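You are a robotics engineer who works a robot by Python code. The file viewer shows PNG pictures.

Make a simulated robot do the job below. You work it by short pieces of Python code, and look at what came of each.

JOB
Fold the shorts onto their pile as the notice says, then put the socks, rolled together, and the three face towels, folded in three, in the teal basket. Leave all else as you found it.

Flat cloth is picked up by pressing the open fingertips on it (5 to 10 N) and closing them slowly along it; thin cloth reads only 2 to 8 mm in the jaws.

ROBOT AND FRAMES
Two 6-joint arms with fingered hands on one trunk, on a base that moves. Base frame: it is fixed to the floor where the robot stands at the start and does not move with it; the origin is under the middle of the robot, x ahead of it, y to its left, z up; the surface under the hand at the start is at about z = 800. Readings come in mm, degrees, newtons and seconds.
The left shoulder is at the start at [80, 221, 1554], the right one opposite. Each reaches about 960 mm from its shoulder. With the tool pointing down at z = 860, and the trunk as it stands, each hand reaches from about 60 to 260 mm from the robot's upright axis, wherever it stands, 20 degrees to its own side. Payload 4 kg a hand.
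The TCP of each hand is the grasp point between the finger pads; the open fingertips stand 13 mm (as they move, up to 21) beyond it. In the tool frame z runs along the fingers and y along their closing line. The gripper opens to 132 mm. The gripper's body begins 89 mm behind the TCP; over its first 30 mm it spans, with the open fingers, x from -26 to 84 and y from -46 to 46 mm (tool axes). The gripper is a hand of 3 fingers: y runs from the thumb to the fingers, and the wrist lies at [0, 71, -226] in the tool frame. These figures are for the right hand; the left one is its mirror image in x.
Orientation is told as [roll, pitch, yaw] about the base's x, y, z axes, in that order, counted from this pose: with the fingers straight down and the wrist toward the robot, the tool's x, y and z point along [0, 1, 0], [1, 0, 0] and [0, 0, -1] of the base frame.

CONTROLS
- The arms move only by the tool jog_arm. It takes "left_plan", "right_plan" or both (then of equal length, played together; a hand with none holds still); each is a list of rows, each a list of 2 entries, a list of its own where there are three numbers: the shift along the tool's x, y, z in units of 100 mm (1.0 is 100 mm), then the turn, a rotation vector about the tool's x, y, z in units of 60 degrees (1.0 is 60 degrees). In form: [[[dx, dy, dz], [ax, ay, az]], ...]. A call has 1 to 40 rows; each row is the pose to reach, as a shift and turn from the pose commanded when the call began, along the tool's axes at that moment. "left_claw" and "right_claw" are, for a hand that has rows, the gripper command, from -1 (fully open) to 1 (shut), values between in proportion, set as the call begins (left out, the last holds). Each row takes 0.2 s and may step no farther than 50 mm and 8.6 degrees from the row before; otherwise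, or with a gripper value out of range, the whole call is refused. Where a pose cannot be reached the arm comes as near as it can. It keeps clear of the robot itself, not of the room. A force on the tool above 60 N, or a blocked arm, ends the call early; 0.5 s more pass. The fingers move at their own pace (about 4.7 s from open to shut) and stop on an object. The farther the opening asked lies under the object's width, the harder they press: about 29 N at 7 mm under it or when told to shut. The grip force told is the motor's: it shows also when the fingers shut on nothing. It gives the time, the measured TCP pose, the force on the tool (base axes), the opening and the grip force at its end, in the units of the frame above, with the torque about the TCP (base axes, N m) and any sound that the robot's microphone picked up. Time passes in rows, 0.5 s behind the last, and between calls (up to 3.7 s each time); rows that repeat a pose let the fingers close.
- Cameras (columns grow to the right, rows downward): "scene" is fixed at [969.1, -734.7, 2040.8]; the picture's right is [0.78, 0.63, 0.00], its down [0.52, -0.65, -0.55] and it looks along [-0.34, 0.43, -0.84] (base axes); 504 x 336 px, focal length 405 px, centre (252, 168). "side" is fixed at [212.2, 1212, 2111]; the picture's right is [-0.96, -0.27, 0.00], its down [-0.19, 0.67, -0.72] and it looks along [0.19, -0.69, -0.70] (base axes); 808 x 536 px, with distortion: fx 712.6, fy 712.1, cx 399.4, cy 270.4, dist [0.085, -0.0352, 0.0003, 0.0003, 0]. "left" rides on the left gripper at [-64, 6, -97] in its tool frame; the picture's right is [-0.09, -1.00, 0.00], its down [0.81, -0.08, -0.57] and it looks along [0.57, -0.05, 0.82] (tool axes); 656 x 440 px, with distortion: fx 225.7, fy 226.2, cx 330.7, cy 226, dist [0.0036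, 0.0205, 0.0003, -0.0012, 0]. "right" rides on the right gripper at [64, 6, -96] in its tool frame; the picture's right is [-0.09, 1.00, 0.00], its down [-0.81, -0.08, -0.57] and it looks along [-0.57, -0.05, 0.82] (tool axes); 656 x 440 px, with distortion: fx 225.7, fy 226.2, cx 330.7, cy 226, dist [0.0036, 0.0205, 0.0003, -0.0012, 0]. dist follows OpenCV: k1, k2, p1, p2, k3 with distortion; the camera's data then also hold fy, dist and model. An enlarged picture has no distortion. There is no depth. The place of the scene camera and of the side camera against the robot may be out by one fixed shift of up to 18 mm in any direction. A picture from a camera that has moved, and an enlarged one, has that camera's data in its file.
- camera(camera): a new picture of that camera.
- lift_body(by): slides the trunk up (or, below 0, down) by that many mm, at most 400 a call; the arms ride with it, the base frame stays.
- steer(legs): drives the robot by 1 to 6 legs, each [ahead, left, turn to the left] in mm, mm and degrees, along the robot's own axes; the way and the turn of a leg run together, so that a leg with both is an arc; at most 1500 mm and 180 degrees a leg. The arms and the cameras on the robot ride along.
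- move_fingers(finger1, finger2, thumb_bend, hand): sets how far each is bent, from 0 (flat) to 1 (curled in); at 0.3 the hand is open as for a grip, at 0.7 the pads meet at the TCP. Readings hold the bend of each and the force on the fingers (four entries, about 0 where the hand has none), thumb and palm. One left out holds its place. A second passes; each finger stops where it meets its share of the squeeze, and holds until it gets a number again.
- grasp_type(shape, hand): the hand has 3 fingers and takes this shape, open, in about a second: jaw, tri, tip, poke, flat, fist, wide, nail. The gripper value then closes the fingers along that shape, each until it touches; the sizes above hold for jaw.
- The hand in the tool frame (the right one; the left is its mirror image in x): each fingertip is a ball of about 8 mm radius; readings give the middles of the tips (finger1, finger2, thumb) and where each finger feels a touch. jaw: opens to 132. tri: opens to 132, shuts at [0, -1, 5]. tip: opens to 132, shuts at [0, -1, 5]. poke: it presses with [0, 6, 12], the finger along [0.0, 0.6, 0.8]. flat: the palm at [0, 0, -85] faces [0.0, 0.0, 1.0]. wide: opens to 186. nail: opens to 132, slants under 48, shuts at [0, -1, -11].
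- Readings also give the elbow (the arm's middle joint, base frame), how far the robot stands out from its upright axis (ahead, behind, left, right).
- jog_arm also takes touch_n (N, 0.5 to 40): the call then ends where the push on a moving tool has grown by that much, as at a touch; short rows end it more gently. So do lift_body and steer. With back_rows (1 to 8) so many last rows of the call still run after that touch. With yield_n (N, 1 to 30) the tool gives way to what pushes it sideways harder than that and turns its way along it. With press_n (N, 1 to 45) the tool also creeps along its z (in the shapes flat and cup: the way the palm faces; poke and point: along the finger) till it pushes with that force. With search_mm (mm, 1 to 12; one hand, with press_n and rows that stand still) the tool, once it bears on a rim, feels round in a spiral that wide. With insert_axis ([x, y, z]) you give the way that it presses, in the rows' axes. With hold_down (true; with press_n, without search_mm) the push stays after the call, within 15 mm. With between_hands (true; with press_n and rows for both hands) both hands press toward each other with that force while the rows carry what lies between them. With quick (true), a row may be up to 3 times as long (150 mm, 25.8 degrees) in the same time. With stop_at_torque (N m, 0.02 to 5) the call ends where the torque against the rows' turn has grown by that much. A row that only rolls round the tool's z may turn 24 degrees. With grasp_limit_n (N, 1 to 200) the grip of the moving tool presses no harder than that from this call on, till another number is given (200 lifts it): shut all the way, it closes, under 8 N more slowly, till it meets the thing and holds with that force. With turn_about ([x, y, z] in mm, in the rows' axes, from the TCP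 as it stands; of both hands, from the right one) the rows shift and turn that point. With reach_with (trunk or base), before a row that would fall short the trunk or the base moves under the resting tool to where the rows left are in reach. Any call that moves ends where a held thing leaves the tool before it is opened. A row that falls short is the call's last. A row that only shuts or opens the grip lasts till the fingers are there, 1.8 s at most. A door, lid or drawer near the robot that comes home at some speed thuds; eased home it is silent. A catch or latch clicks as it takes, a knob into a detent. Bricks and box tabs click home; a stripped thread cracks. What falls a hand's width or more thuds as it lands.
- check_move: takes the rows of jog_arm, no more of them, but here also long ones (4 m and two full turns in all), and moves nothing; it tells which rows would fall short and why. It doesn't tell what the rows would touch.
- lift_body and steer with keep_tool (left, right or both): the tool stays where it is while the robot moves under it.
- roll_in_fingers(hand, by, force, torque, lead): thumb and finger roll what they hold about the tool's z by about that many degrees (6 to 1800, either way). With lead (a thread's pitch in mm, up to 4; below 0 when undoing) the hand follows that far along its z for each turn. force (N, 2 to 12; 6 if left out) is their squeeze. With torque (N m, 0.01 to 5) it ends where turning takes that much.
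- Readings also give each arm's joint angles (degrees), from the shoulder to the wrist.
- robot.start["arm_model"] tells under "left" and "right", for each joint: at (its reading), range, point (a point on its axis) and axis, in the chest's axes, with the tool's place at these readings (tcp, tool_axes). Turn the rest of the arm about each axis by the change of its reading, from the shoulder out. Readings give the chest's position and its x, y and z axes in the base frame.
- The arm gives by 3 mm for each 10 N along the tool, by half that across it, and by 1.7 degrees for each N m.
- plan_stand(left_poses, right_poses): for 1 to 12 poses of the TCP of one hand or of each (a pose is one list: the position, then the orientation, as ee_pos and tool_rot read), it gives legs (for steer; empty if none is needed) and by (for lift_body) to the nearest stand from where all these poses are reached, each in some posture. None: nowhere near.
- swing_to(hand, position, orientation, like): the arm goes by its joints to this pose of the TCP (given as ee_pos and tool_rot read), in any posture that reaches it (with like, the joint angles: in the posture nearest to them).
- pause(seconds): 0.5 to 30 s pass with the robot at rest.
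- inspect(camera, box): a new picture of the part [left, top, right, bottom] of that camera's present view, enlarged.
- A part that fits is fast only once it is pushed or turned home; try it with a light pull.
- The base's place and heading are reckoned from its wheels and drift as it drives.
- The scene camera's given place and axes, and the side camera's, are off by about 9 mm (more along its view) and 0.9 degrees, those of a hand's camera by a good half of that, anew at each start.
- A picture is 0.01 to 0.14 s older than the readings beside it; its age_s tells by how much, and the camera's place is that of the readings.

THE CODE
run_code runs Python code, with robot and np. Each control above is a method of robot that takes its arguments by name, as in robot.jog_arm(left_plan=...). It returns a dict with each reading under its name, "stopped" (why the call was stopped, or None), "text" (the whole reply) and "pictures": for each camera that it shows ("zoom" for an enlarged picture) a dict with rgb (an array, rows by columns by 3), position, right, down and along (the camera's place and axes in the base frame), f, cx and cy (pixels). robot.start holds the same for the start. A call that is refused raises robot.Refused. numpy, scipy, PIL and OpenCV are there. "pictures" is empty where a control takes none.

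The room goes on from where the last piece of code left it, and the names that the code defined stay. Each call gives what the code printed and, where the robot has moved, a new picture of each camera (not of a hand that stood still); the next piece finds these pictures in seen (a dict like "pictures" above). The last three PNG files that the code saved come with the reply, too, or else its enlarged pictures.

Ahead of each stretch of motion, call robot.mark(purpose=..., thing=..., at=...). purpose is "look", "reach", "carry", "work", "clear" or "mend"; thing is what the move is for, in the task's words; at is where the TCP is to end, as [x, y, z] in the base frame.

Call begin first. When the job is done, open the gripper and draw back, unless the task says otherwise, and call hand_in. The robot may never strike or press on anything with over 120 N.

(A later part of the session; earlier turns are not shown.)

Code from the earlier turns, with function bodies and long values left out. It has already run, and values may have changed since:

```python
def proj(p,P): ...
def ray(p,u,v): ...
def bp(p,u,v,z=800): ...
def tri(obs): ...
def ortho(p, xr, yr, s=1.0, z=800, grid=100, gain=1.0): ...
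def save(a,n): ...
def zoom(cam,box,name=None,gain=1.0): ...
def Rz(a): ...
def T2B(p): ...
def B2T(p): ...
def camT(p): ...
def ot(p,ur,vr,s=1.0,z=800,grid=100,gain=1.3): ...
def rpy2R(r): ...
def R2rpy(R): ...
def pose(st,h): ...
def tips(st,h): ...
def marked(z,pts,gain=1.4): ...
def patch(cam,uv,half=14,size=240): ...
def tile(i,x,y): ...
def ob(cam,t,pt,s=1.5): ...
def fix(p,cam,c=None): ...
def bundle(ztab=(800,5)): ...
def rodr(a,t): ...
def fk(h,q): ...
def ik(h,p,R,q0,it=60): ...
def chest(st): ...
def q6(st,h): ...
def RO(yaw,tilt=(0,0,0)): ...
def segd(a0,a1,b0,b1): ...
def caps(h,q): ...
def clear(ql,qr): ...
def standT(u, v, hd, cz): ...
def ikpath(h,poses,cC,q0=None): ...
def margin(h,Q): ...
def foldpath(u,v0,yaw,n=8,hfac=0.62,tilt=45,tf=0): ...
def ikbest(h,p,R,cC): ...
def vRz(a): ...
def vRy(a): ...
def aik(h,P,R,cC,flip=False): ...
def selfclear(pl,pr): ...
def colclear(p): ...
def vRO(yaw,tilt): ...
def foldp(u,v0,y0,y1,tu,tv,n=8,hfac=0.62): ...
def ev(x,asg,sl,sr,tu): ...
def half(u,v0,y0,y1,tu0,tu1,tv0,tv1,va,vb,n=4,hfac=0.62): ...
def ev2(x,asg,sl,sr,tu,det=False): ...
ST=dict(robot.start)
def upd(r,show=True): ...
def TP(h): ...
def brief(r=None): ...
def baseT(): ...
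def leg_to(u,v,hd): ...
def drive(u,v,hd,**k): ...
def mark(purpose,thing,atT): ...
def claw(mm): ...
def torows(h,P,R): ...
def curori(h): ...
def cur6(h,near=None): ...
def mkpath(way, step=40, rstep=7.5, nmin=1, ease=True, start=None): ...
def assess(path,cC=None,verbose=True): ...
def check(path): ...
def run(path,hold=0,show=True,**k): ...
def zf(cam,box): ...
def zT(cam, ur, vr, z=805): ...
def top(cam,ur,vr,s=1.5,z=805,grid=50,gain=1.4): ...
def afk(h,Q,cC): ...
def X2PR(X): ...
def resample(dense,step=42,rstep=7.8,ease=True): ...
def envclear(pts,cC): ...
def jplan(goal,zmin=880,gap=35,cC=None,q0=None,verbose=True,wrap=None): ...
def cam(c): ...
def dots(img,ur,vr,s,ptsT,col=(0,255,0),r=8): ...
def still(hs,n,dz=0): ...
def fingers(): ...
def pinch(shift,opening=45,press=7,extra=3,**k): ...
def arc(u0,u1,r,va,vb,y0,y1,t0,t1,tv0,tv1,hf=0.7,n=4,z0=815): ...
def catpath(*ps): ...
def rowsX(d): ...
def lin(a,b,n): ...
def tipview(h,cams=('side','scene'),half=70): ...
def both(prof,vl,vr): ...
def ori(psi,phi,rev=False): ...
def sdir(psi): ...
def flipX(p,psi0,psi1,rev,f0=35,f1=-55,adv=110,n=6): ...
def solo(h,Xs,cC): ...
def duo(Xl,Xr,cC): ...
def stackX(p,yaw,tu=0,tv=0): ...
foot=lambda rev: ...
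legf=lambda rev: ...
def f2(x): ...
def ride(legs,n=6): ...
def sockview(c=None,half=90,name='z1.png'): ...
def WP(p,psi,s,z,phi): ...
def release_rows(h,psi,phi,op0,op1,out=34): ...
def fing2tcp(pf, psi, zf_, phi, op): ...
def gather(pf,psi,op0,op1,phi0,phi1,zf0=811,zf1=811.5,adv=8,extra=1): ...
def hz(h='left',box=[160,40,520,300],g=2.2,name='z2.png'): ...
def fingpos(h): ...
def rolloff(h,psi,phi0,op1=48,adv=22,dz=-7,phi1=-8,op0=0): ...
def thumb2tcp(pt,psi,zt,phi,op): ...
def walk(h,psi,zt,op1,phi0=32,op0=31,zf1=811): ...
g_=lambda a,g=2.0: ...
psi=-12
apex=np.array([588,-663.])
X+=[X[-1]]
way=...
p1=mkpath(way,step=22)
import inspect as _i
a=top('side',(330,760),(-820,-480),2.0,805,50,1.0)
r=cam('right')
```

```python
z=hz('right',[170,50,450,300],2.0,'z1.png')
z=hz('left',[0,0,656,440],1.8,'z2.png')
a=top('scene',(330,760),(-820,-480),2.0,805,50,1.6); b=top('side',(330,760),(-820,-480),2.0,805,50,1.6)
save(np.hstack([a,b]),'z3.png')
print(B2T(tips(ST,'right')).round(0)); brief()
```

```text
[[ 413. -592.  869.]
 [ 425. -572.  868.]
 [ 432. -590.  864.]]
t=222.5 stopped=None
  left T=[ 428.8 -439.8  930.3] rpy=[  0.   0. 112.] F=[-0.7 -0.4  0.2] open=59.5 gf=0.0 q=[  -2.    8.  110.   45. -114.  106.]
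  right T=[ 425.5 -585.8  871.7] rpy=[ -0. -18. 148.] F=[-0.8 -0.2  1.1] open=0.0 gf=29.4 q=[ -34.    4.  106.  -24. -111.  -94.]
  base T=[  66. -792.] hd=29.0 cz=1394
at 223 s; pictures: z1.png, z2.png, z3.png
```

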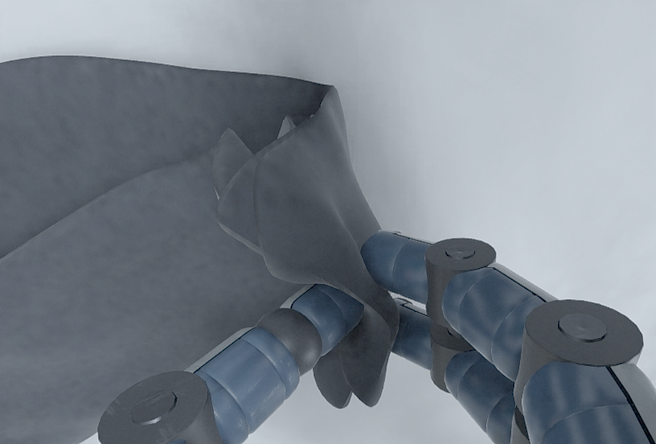

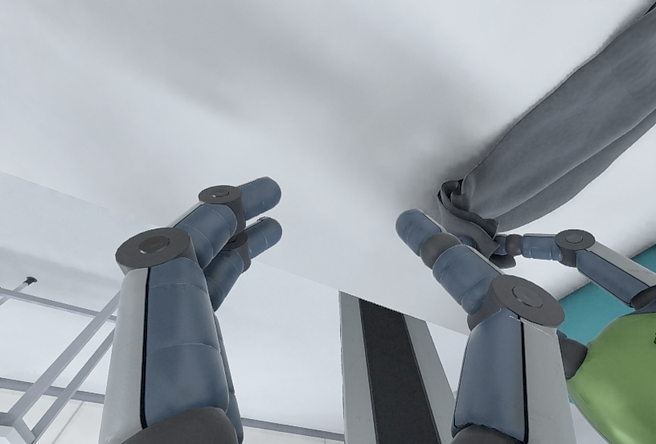

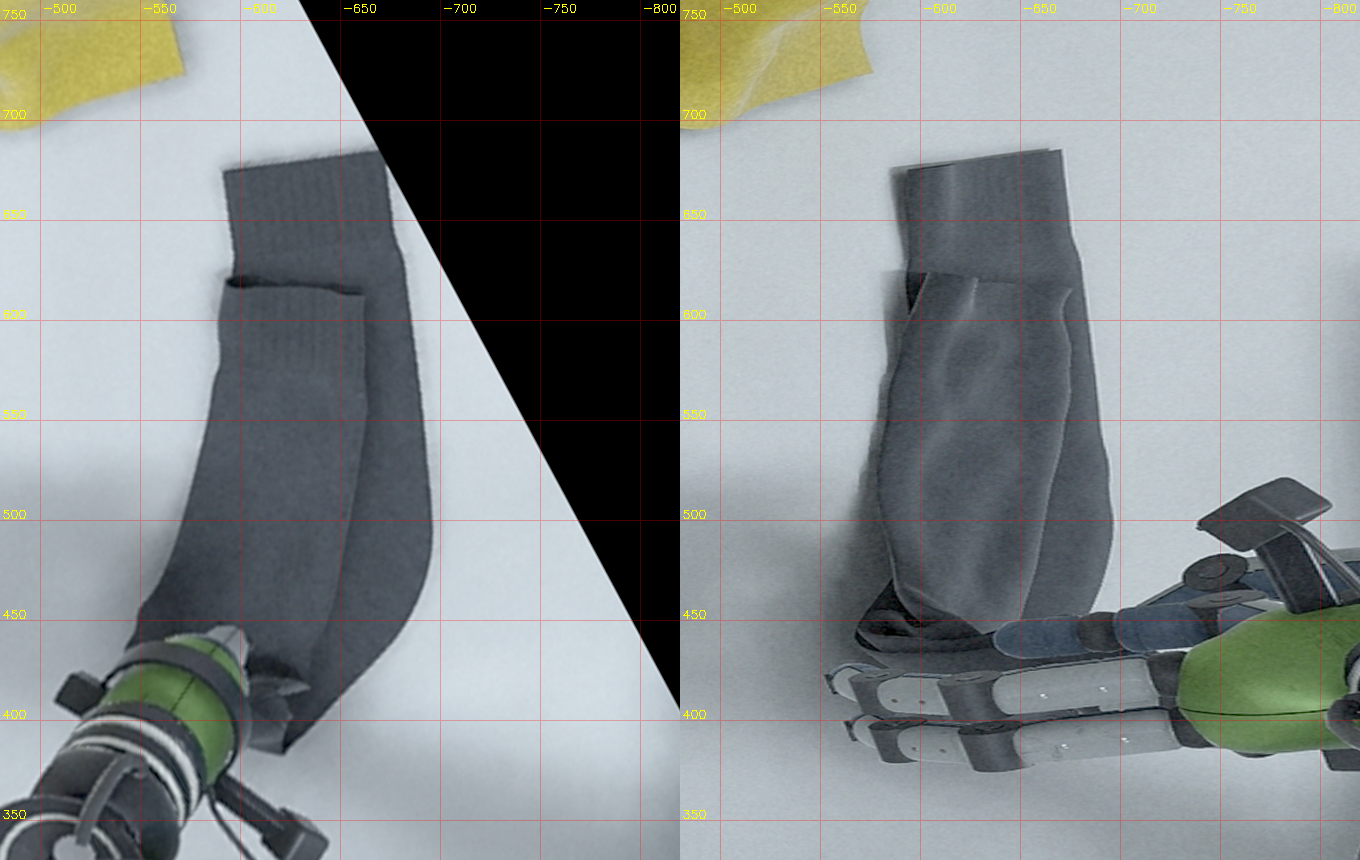

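```python
z=hz('left',[415,160,555,280],2.6,'z1.png')
z=hz('right',[230,85,370,210],2.6,'z2.png')
z=zT('side',(400,490),(-640,-540),[800,870]); save((255*(z['rgb']/255.)**(1/2.4)).astype(np.uint8),'z3.png')
```

```text
at 223 s; pictures: z1.png, z2.png, z3.png
```

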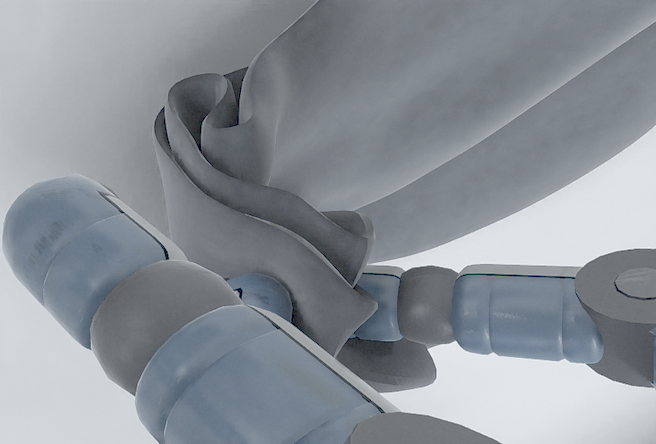

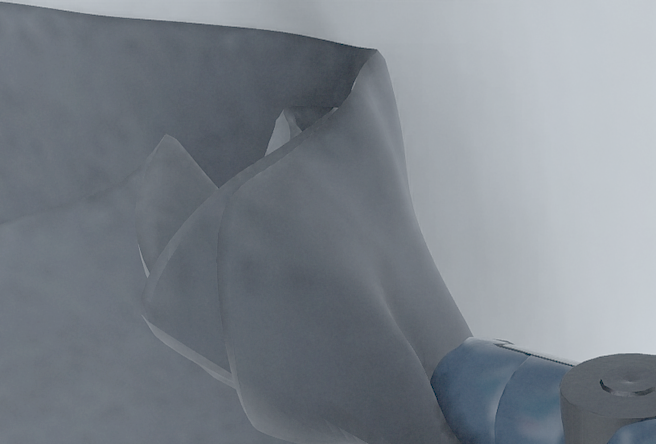

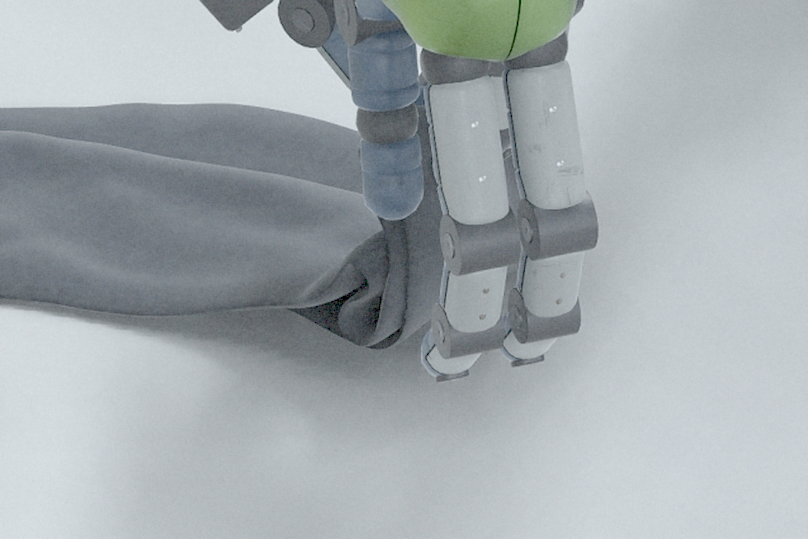

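```python
cC=chest(ST)
for psi in [-45,-30,-15,0,10]:
    for p in [(340,-560),(380,-600),(420,-620),(480,-640),(540,-650),(600,-650),(650,-650)]:
        out=[]
        for z,ph in [(822,35),(815,0),(875,-10),(850,-57),(850,-70)]:
            X=[*p,z,*ori(psi,ph,True)]; Q,mg,pts=aik('right',*X2PR(X),cC); out.append('%4.0f(J%d)'%(mg.min(),mg[0].argmin()+1))
        print(psi,p,' '.join(out))
print()
for z in [950,1030,1110,1190]:
    for u in [450,520,590]:
        out=[]
        for ph in [0,20,40,55,70,85]:
            X=[u,-630,z,*ori(-20,ph,True)]; Q,mg,pts=aik('right',*X2PR(X),cC)
            pl=aik('left',*[[x] for x in pose(ST,'left')],cC)[2]
            out.append('%4.0f(J%d,g%3.0f)'%(mg.min(),mg[0].argmin()+1,selfclear(pl,pts)[0]))
        print(z,u,' '.join(out))
```

```text
-45 (340, -560)  -16(J5)   -5(J5)   -9(J5)   19(J5)   25(J5)
-45 (380, -600)  -15(J5)   -3(J5)   -7(J5)   17(J5)   20(J5)
-45 (420, -620)  -11(J5)    1(J5)   -4(J5)   15(J5)   17(J5)
-45 (480, -640)   -4(J5)    7(J5)    1(J5)   13(J5)   14(J5)
-45 (540, -650)    4(J5)   12(J5)    6(J5)   13(J5)   14(J5)
-45 (600, -650)   10(J5)   18(J5)   10(J5)   16(J5)   17(J5)
-45 (650, -650)   16(J5)   22(J5)   14(J5)   20(J5)   14(J3)
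-30 (340, -560)   -8(J5)    2(J5)   -2(J5)   15(J5)   18(J5)
-30 (380, -600)   -5(J5)    6(J5)    0(J5)   13(J5)   14(J5)
-30 (420, -620)   -1(J5)   10(J5)    4(J5)   11(J5)   12(J5)
-30 (480, -640)    7(J5)   16(J5)    9(J5)   11(J5)   10(J5)
-30 (540, -650)   15(J5)   22(J5)   13(J5)   12(J5)   12(J5)
-30 (600, -650)   23(J5)   27(J5)   17(J5)   16(J5)   17(J3)
-30 (650, -650)   29(J5)   31(J5)   21(J5)   18(J3)   -2(J3)
-15 (340, -560)    2(J5)   11(J5)    5(J5)   12(J5)   13(J5)
-15 (380, -600)    5(J5)   15(J5)    8(J5)   10(J5)   10(J5)
-15 (420, -620)   11(J5)   19(J5)   11(J5)    9(J5)    8(J5)
-15 (480, -640)   20(J5)   25(J5)   16(J5)    9(J5)    8(J5)
-15 (540, -650)   29(J5)   31(J5)   20(J5)   11(J5)   11(J5)
-15 (600, -650)   37(J5)   36(J5)   24(J5)   17(J5)    3(J3)
-15 (650, -650)   44(J5)   39(J5)   27(J5)    6(J3)  -17(J3)
0 (340, -560)   13(J5)   20(J5)   12(J5)   11(J5)   10(J5)
0 (380, -600)   18(J5)   24(J5)   15(J5)    9(J5)    7(J5)
0 (420, -620)   24(J5)   29(J5)   18(J5)    8(J5)    6(J5)
0 (480, -640)   35(J5)   35(J5)   22(J5)    9(J5)    7(J5)
0 (540, -650)   45(J5)   40(J5)   26(J5)   12(J5)   13(J5)
0 (600, -650)   54(J3)   41(J6)   29(J5)   15(J3)   -9(J3)
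0 (650, -650)   58(J3)   37(J6)   29(J6)   -4(J3)  -28(J3)
10 (340, -560)   22(J5)   27(J5)   16(J5)   10(J5)    9(J5)
10 (380, -600)   27(J5)   31(J5)   19(J5)    8(J5)    6(J5)
10 (420, -620)   34(J5)   35(J5)   22(J5)    7(J5)    6(J5)
10 (480, -640)   45(J3)   40(J3)   26(J5)    9(J5)    7(J5)
10 (540, -650)   46(J3)   36(J6)   27(J6)   12(J5)    6(J3)
10 (600, -650)   50(J3)   30(J6)   22(J6)   10(J3)  -15(J3)
10 (650, -650)   54(J3)   26(J6)   19(J6)   -8(J3)  -33(J3)

950 450    2(J5,g 89)    5(J5,g 39)    6(J5,g -9)    5(J5,g-15)    3(J5,g  9)   -1(J5,g 53)
950 520    8(J5,g101)   14(J5,g 63)   16(J5,g 24)   15(J5,g 22)   12(J5,g 47)    7(J5,g 71)
950 590   14(J5,g120)   21(J5,g 59)   25(J5,g 17)   25(J5,g 15)   21(J5,g 37)   14(J5,g 50)
1030 450   -7(J5,g112)    0(J5,g 76)    6(J5,g 19)    8(J5,g-22)    8(J5,g-29)    7(J5,g  0)
1030 520   -1(J5,g130)    8(J5,g 89)   14(J5,g 35)   17(J5,g  4)   17(J5,g  7)   15(J5,g 39)
1030 590    4(J5,g161)   15(J5,g103)   23(J5,g 56)   26(J5,g 24)   26(J5,g 14)   23(J5,g 29)
1110 450  -15(J5,g132)   -4(J5,g129)    6(J5,g 68)   11(J5,g 26)   14(J5,g-20)   15(J5,g-29)
1110 520  -10(J5,g151)    3(J5,g132)   13(J5,g 74)   19(J5,g 33)   22(J5,g -0)   23(J5,g  4)
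1110 590   -4(J5,g188)    9(J5,g137)   21(J5,g 85)   27(J5,g 49)   30(J5,g 27)   30(J5,g 14)
1190 450  -21(J5,g169)   -6(J5,g138)    7(J5,g 86)   15(J5,g 50)   20(J5,g 24)   24(J5,g -7)
1190 520  -17(J5,g186)   -1(J5,g164)   13(J5,g130)   21(J5,g 83)   27(J5,g 40)   31(J5,g  9)
1190 590  -12(J5,g199)    4(J5,g179)   19(J5,g128)   28(J5,g 87)   34(J3,g 51)   38(J5,g 33)
at 223 s; pictures: none, as the robot has not moved
```

```python
wayR=[[470,-600,950,*ori(-26,0,True)],[560,-625,1065,*ori(-18,25,True)],[635,-645,1182,*ori(-14,48,True)]]
wayL=[[500,-405,935,118,0,0],[600,-385,938,126,0,0],[690,-380,940,132,0,0]]
path=mkpath({'right':wayR,'left':wayL},step=32)
D=assess(path); print(D['left'][0][-1].round(0),D['right'][0][-1].round(0), envclear(D['left'][2],cC).min(),envclear(D['right'][2],cC).min()); check(path)
# later laying path
lay=[[545,-630,1090,*ori(-14,48,True)],[450,-610,990,*ori(-16,42,True)],[385,-596,915,*ori(-22,22,True)],[372,-592,875,*ori(-28,0,True)]]
p2=mkpath({'right':lay,'left':[wayL[-1]]*4},step=25,start={'right':np.array(wayR[-1]),'left':np.array(wayL[-1])}); assess(p2);
```

```text
rows 12 arm gap 63 at 0; right margins [69. 72. 25. 85.  0. 32.] col 117; left margins [ 99.  74.  14. 120.   3.  62.] col 155; 
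[ -8.  50.  44.  38. -79. 109.] [ -34.   17.  122.  -79.  -83. -140.] 113.79185064487865 58.776946864162255
every row is in reach
left fingertips at the last pose, as now bent (base frame): [[723.0, -220.0, 936.0], [709.0, -239.0, 936.0], [777.0, -277.0, 937.0]]
right fingertips at the last pose, as now bent (base frame): [[737.0, -536.0, 1174.0], [738.0, -512.0, 1173.0], [748.0, -525.0, 1187.0]]
rows 18 arm gap 0 at 6; right margins [45. 69. 25. 74. -3. 34.] col 95; left margins [ 99.  74.  14. 126.  36.  63.] col 258;
at 223 s; pictures: scene, side
```

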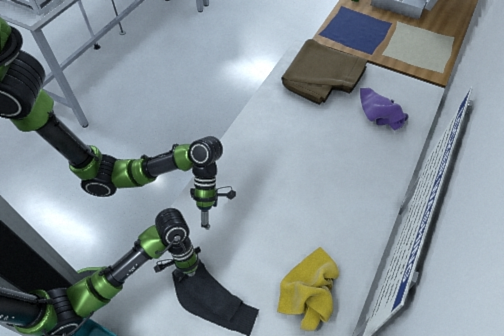

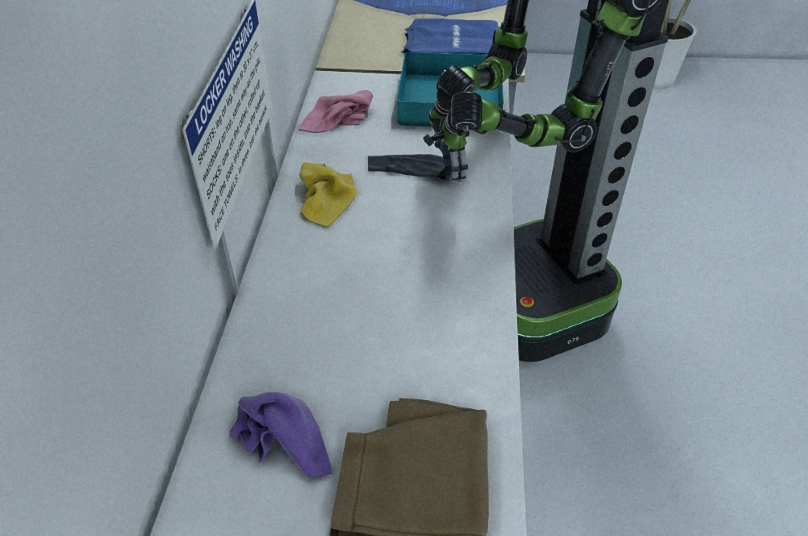

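```python
wayR=[[475,-602,950,*ori(-24,0,True)],[565,-628,1065,*ori(-17,25,True)],[660,-650,1182,*ori(-13,46,True)]]
wayL=[[410,-365,932,117,0,0],[365,-280,932,124,0,0],[305,-200,930,130,0,0]]
path=mkpath({'right':wayR,'left':wayL},step=30)
D=assess(path); print(D['left'][0][-1].round(0),D['right'][0][-1].round(0), envclear(D['left'][2],cC).min(),envclear(D['right'][2],cC).min())
lay=[[570,-634,1090,*ori(-13,46,True)],[475,-615,990,*ori(-15,40,True)],[412,-602,918,*ori(-18,20,True)],[402,-598,875,*ori(-26,0,True)]]
p2=mkpath({'right':lay,'left':[wayL[-1]]*4},step=25,start={'right':np.array(wayR[-1]),'left':np.array(wayL[-1])}); assess(p2);
r=check(path)
if 'every row' in r['text']:
    mark('mend','socks',wayR[-1][:3]); r=run(path,hold=3)
    z=zT('side',(560,780),(-720,-580),[800,1200]); z2=zT('scene',(560,780),(-720,-580),[800,1200])
    save((255*(z['rgb']/255.)**(1/1.8)).astype(np.uint8),'z1.png'); save((255*(z2['rgb']/255.)**(1/1.8)).astype(np.uint8),'z2.png')
```

```text
rows 14 arm gap 69 at 0; right margins [70. 72. 26. 91.  2. 30.] col 117; left margins [ 75.  75.  39. 118.  -7.  67.] col 148; 
[  32.   17.   98.   45. -122.   91.] [ -30.   18.  121.  -73.  -81. -142.] 111.98654939856283 58.409778994600856
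rows 18 arm gap 80 at 12; right margins [49. 69. 25. 78.  3. 32.] col 97; left margins [ 75.  83.  49. 119.  -7.  81.] col 185; 
left hand would fall short: row 3, 4, 5, 6, 7, 8, 9, 10, 11, 12, 13, 14 (row 3: joint 5 at its end (1 is at the shoulder); short by 11.0 mm and 0.0 degrees; the last pose is in reach with the trunk moved by 100.0 mm; with reach_with the robot looks for a place from which the rows are in reach)
left fingertips at the last pose, as now bent (base frame): [[314.0, -110.0, 926.0], [298.0, -129.0, 926.0], [365.0, -169.0, 927.0]]
right fingertips at the last pose, as now bent (base frame): [[763.0, -536.0, 1174.0], [763.0, -512.0, 1174.0], [774.0, -525.0, 1186.0]]
at 223 s; pictures: scene, side
```

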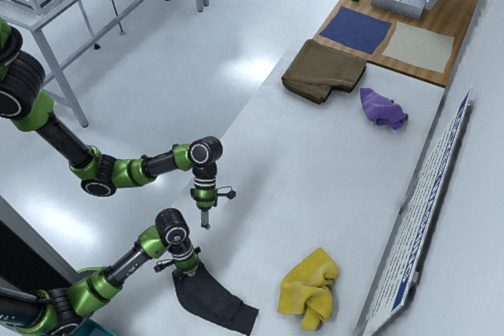

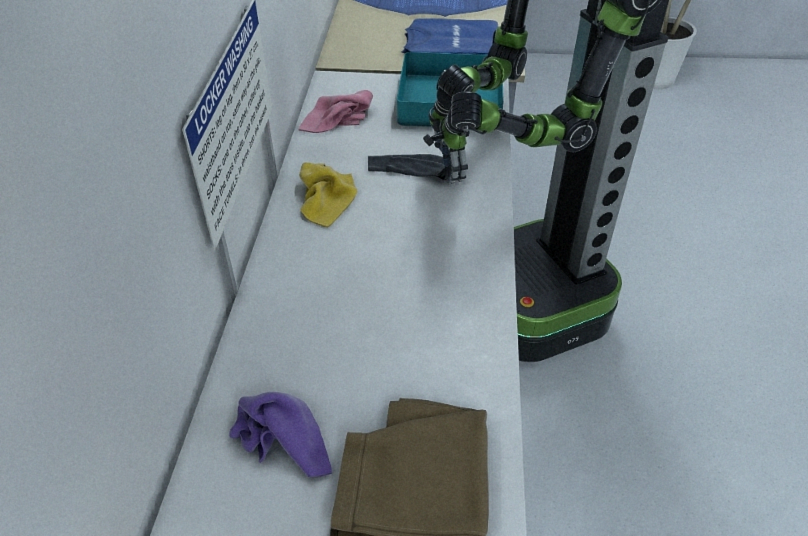

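```python
wayL=[[420,-355,930,114,8,-4],[385,-265,926,118,16,-6],[335,-175,920,122,22,-6]]
path=mkpath({'right':wayR,'left':wayL},step=30)
D=assess(path); print(D['left'][0][-1].round(0),D['right'][0][-1].round(0), envclear(D['left'][2],cC).min(),envclear(D['right'][2],cC).min())
p2=mkpath({'right':lay,'left':[wayL[-1]]*4},step=25,start={'right':np.array(wayR[-1]),'left':np.array(wayL[-1])}); D2=assess(p2);
r=check(path)
if 'every row' in r['text'] and selfclear(D2['left'][2],D2['right'][2]).min()>40:
    mark('mend','socks',wayR[-1][:3]); r=run(path,hold=3)
    z=zT('side',(560,780),(-720,-580),[800,1200]); z2=zT('scene',(560,780),(-720,-580),[800,1200])
    save((255*(z['rgb']/255.)**(1/1.8)).astype(np.uint8),'z1.png'); save((255*(z2['rgb']/255.)**(1/1.8)).astype(np.uint8),'z2.png')
```

```text
rows 14 arm gap 68 at 0; right margins [70. 72. 26. 91.  2. 30.] col 117; left margins [ 80.  75.  38. 121.   1.  69.] col 146; 
[  27.   11.  105.   31. -109.   72.] [ -30.   18.  121.  -73.  -81. -142.] 101.98632474723684 58.409778994600856
rows 18 arm gap 74 at 12; right margins [49. 69. 25. 78.  3. 32.] col 97; left margins [ 80.  77.  42. 133.   6. 100.] col 160; 
every row is in reach
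left fingertips at the last pose, as now bent (base frame): [[344.0, -79.0, 930.0], [326.0, -93.0, 923.0], [387.0, -139.0, 907.0]]
right fingertips at the last pose, as now bent (base frame): [[763.0, -536.0, 1174.0], [763.0, -512.0, 1174.0], [774.0, -525.0, 1186.0]]
t=226.9 stopped=None
  left T=[ 335.  -175.4  921. ] rpy=[-17. -15. 124.] F=[-1.2 -1.4 -0.8] open=59.5 gf=0.2 q=[  27.   10.  106.   31. -110.   72.]
  right T=[ 659.2 -650.  1183. ] rpy=[  0.  46. 167.] F=[-0.2 -0.3 -1.2] open=0.0 gf=28.7 q=[ -30.   18.  123.  -73.  -82. -142.]
  base T=[  66. -792.] hd=29.0 cz=1394
  left joints allow a turn about the tool's z of: [10.0, -100.0] | right joints allow a turn about the tool's z of: [60.0, -30.0]
at 227 s; pictures: scene, right, left, side, z1.png, z2.png
```

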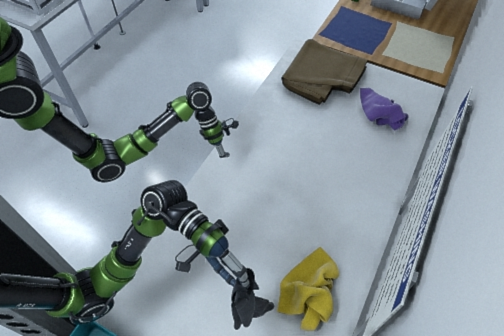

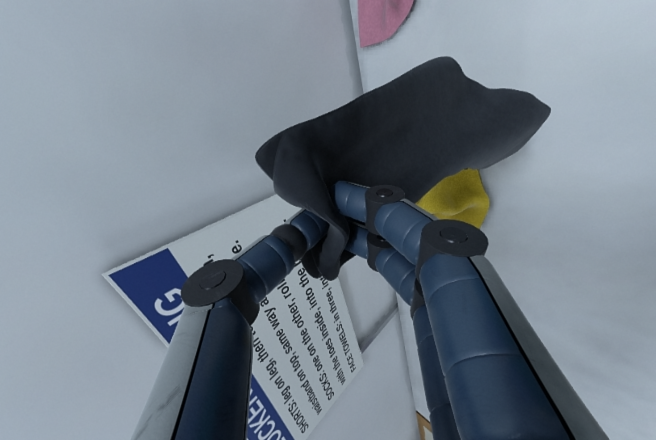

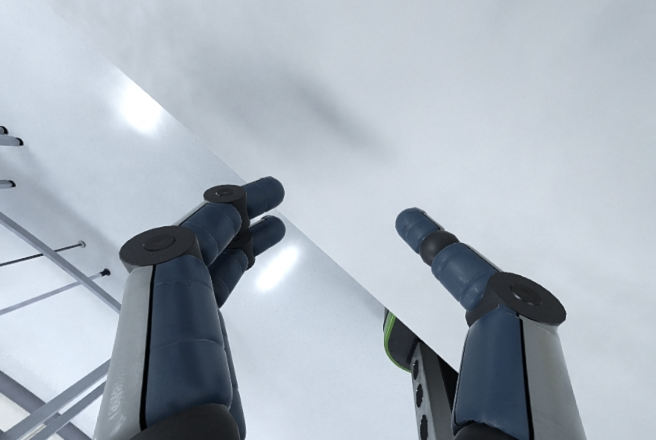

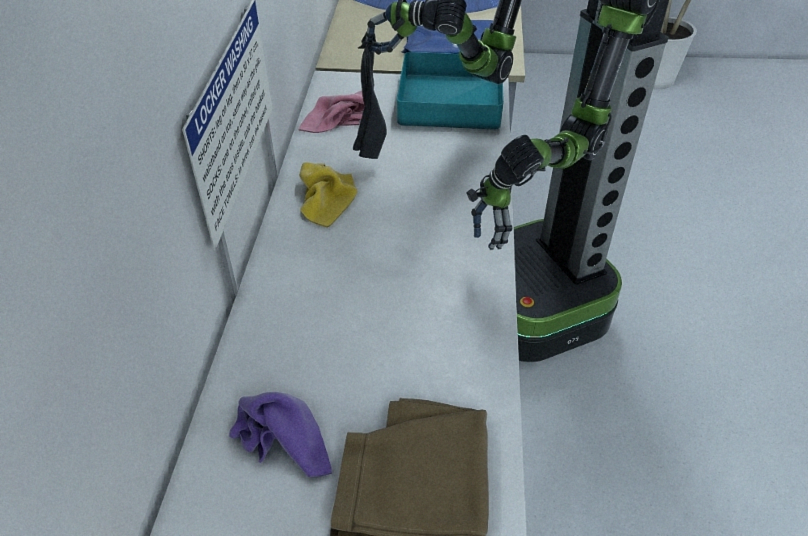

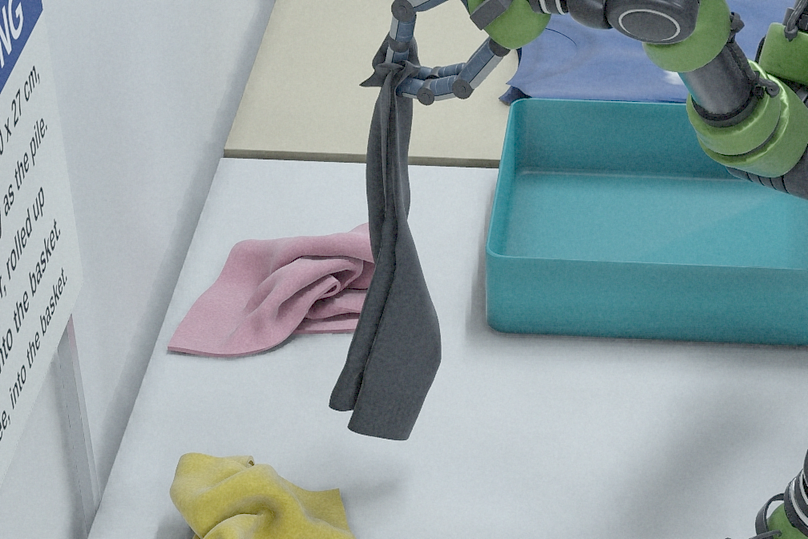

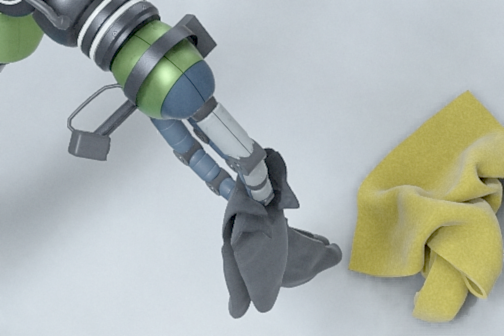

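```python
zs=zf('side',[325,95,425,165]); zc=zf('scene',[215,275,305,335]); zr=zf('right',[400,30,600,170])
for z,n in [(zs,'z1.png'),(zc,'z2.png'),(zr,'z3.png')]: save((255*(z['rgb']/255.)**(1/2.2)).astype(np.uint8),n); print(z['rgb'].shape)
```

```text
(539, 808, 3)
(336, 504, 3)
(444, 656, 3)
at 229 s; pictures: z1.png, z2.png, z3.png
```

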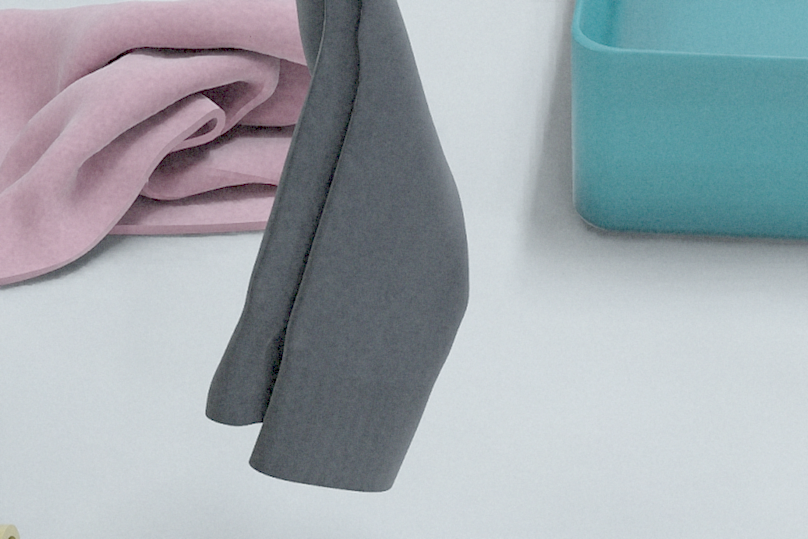

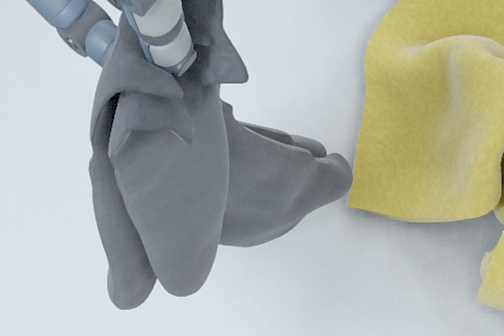

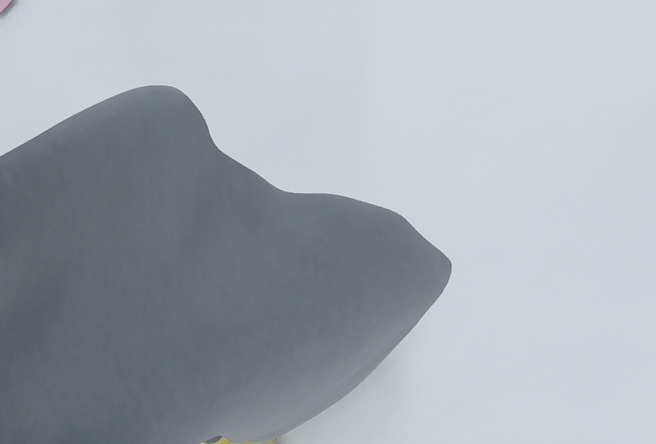

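```python
for nm,o in {'B cuff far':[(zs,207,412),(zc,350,178)],'A cuff far':[(zs,250,462),(zc,326,150)],'A cuff near':[(zs,390,490),(zr,451,265)],'A near2':[(zs,468,295),(zr,451,265)],'A near3':[(zs,468,295),(zr,400,214)],'heelA':[(zc,128,306),(zr,165,88)]}.items():
    X,e=tri(o); print(nm,B2T(X).round(0),np.round(e,1))
```

```text
B cuff far [ 726. -582.  890.] [0.3 0.3]
A cuff far [ 708. -571.  876.] [0.6 0.6]
A cuff near [ 656. -632.  821.] [7.1 7.1]
A near2 [ 633. -645.  906.] [1. 1.]
A near3 [ 643. -663.  896.] [8.6 8.6]
heelA [ 675. -712. 1023.] [2.8 2.8]
at 229 s; pictures: none, as the robot has not moved
```

```python
lay=[[615,-648,1140,*ori(0,46,True)],[555,-636,1080,*ori(0,46,True)],[470,-616,990,*ori(-8,40,True)],[410,-602,918,*ori(-18,20,True)],[398,-597,880,*ori(-26,2,True)]]
path=mkpath({'right':lay},step=22,rstep=6); D=assess(path)
r=check(path)
if 'every row' in r['text']:
    mark('work','socks',lay[-1][:3]); r=run(path)
    sockview((520,-640),190,'z1.png')
    a=top('scene',(330,760),(-780,-480),2.0,805,50,1.6); b=top('side',(330,760),(-780,-480),2.0,805,50,1.6)
    save(np.hstack([a,b]),'z3.png')
```

```text
rows 20 arm gap 75 at 13; right margins [49. 63. 17. 81.  1. 29.] col 96; 
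every row is in reach
right fingertips at the last pose, as now bent (base frame): [[488.0, -527.0, 874.0], [494.0, -504.0, 875.0], [506.0, -520.0, 875.0]]
t=233.4 stopped=None
  left T=[ 335.  -175.3  920.9] rpy=[-17. -15. 124.] F=[-0.9 -1.3 -0.7] open=59.5 gf=0.1 q=[  27.   10.  106.   31. -110.   72.]
  right T=[ 397.9 -596.   880.3] rpy=[  0.   2. 154.] F=[-0.2  0.   0.6] open=0.0 gf=28.6 q=[ -49.    3.  107.  -45. -114.  -94.]
  base T=[  66. -792.] hd=29.0 cz=1394
  right joints allow a turn about the tool's z of: [0.0, -80.0]
at 233 s; pictures: scene, right, side, z1.png, z3.png
```

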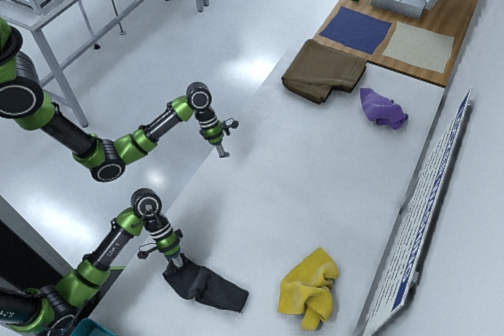

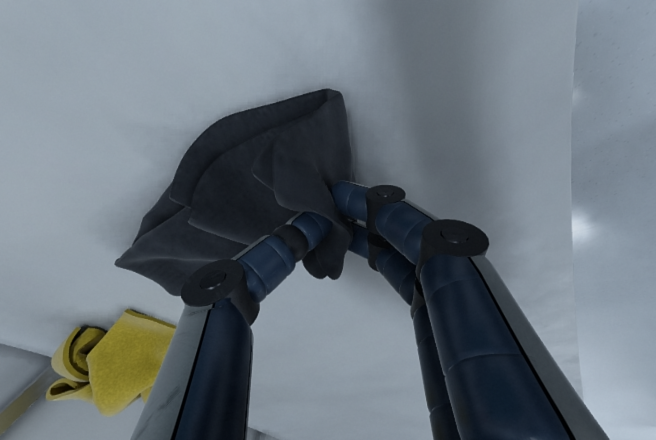

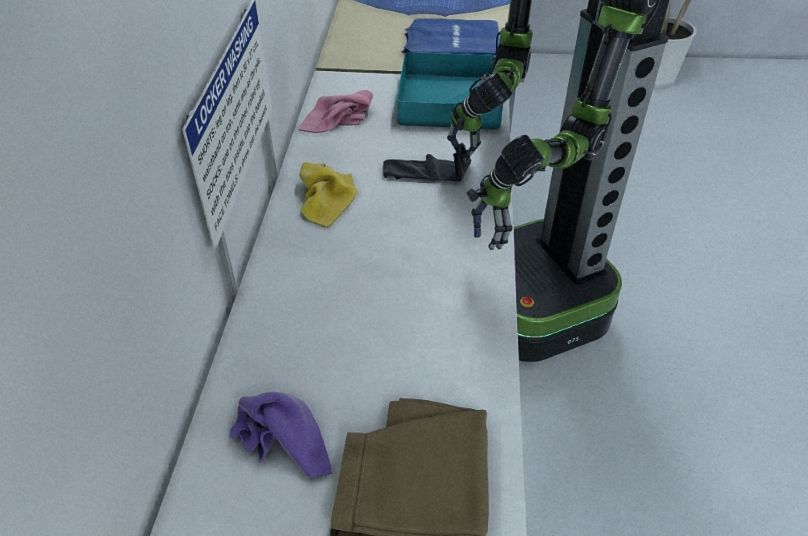

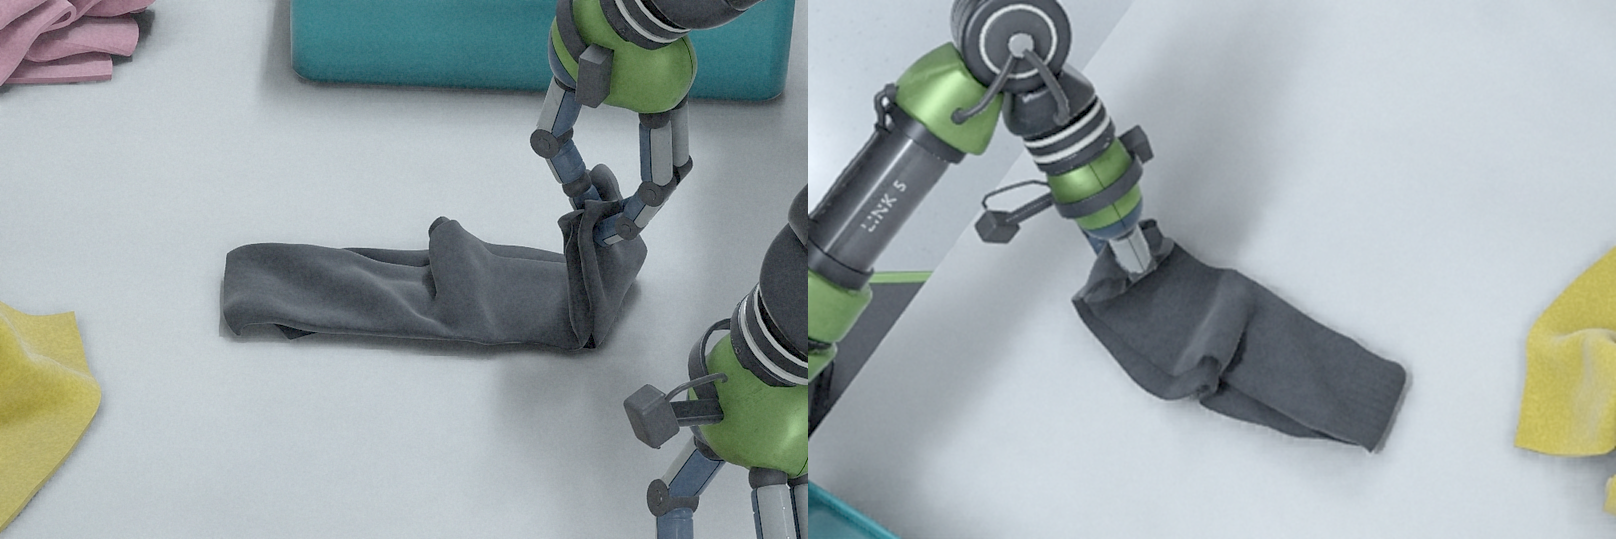

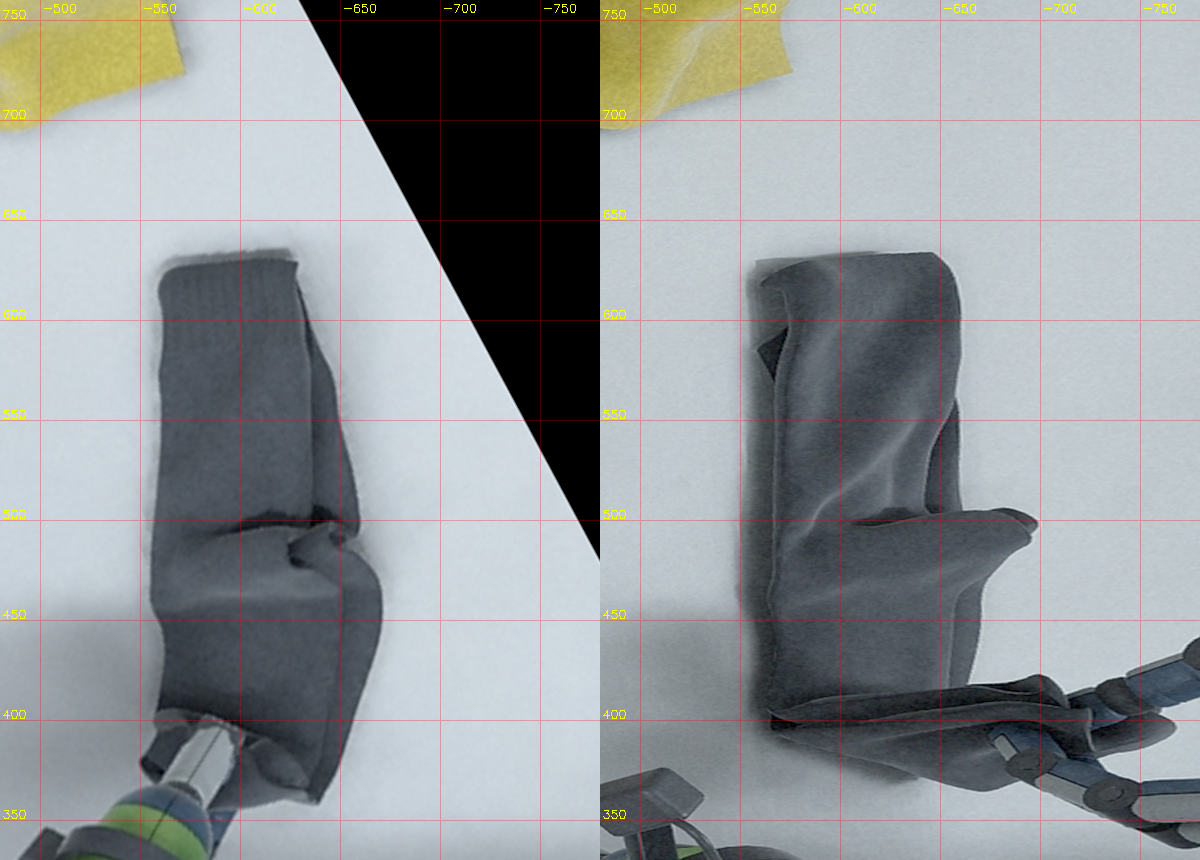

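```python
zs=zT('side',(340,470),(-660,-540),[800,880]); zc=zT('scene',(340,470),(-660,-540),[800,880]); zr=zf('right',[200,60,420,230])
for z,n in [(zs,'z1.png'),(zc,'z2.png'),(zr,'z3.png')]: save((255*(z['rgb']/255.)**(1/2.3)).astype(np.uint8),n)
```

```text
at 233 s; pictures: z1.png, z2.png, z3.png
```

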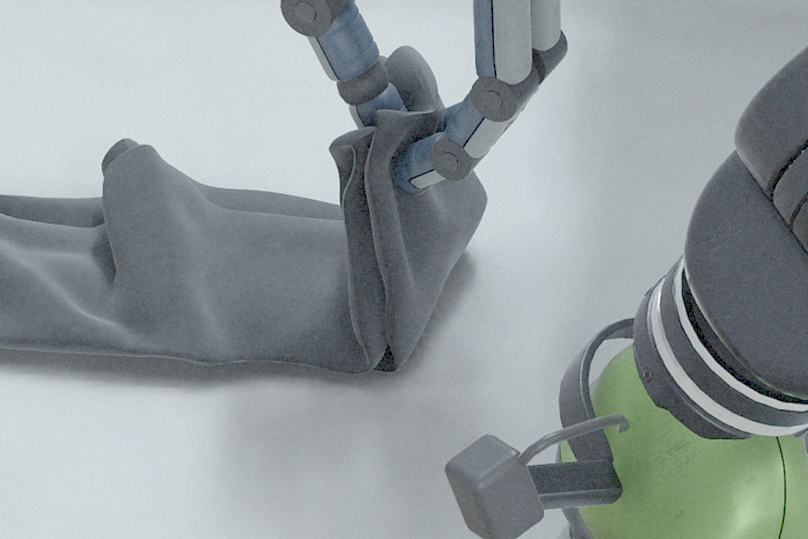

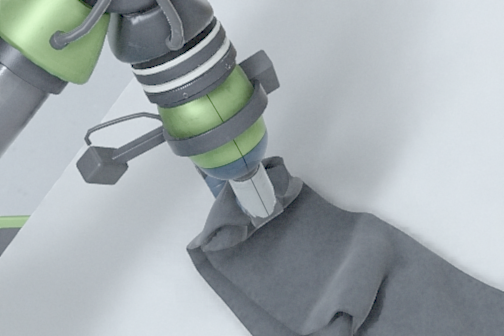

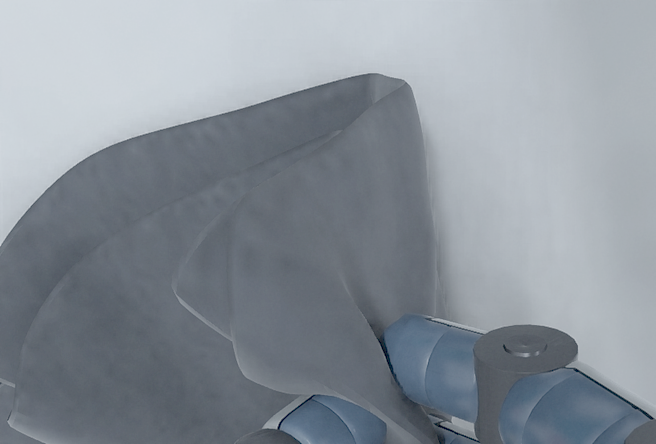

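```python
way=[[413,-602,873,*ori(-22,-24,True)],[426,-608,855,*ori(-18,-46,True)],[427,-609,842,*ori(-15,-56,True)]]
path=mkpath({'right':way},step=14,rstep=7); D=assess(path); print('env',envclear(D['right'][2],cC).min())
r=check(path)
if 'every row' in r['text']:
    mark('work','socks',way[-1][:3]); r=run(path); fingers()
    sockview((440,-610),100,'z1.png'); hz('right',[180,60,460,290],2.2,'z2.png')
```

```text
rows 9 arm gap 158 at 0; right margins [ 62.  68.  37. 124.   3.  52.] col 104; 
env 23.91870323246087
every row is in reach
right fingertips at the last pose, as now bent (base frame): [[518.0, -536.0, 843.0], [519.0, -512.0, 844.0], [529.0, -525.0, 832.0]]
t=235.7 stopped=None
  left T=[ 335.4 -175.4  920.9] rpy=[-17. -15. 124.] F=[-1.  -1.1 -0.6] open=59.5 gf=0.1 q=[  27.   10.  106.   31. -110.   72.]
  right T=[ 427.8 -609.1  842.2] rpy=[ -0. -56. 165.] F=[-1.6  1.2  2.4] open=0.0 gf=28.9 q=[ -14.    9.   87.   14. -104. -120.]
  base T=[  66. -792.] hd=29.0 cz=1394
  right joints allow a turn about the tool's z of: [20.0, -50.0]
left tips [[326.0, -137.0, 929.0], [306.0, -149.0, 922.0], [357.0, -205.0, 907.0]] ff [0.1, 0.0, 0.0, 0.0, 0.0, 0.0]
right tips [[416.0, -619.0, 845.0], [422.0, -595.0, 845.0], [429.0, -609.0, 833.0]] ff [0.0, 0.1, 0.0, 0.0, 0.0, 0.0]
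at 236 s; pictures: scene, right, side, z1.png, z2.png
```

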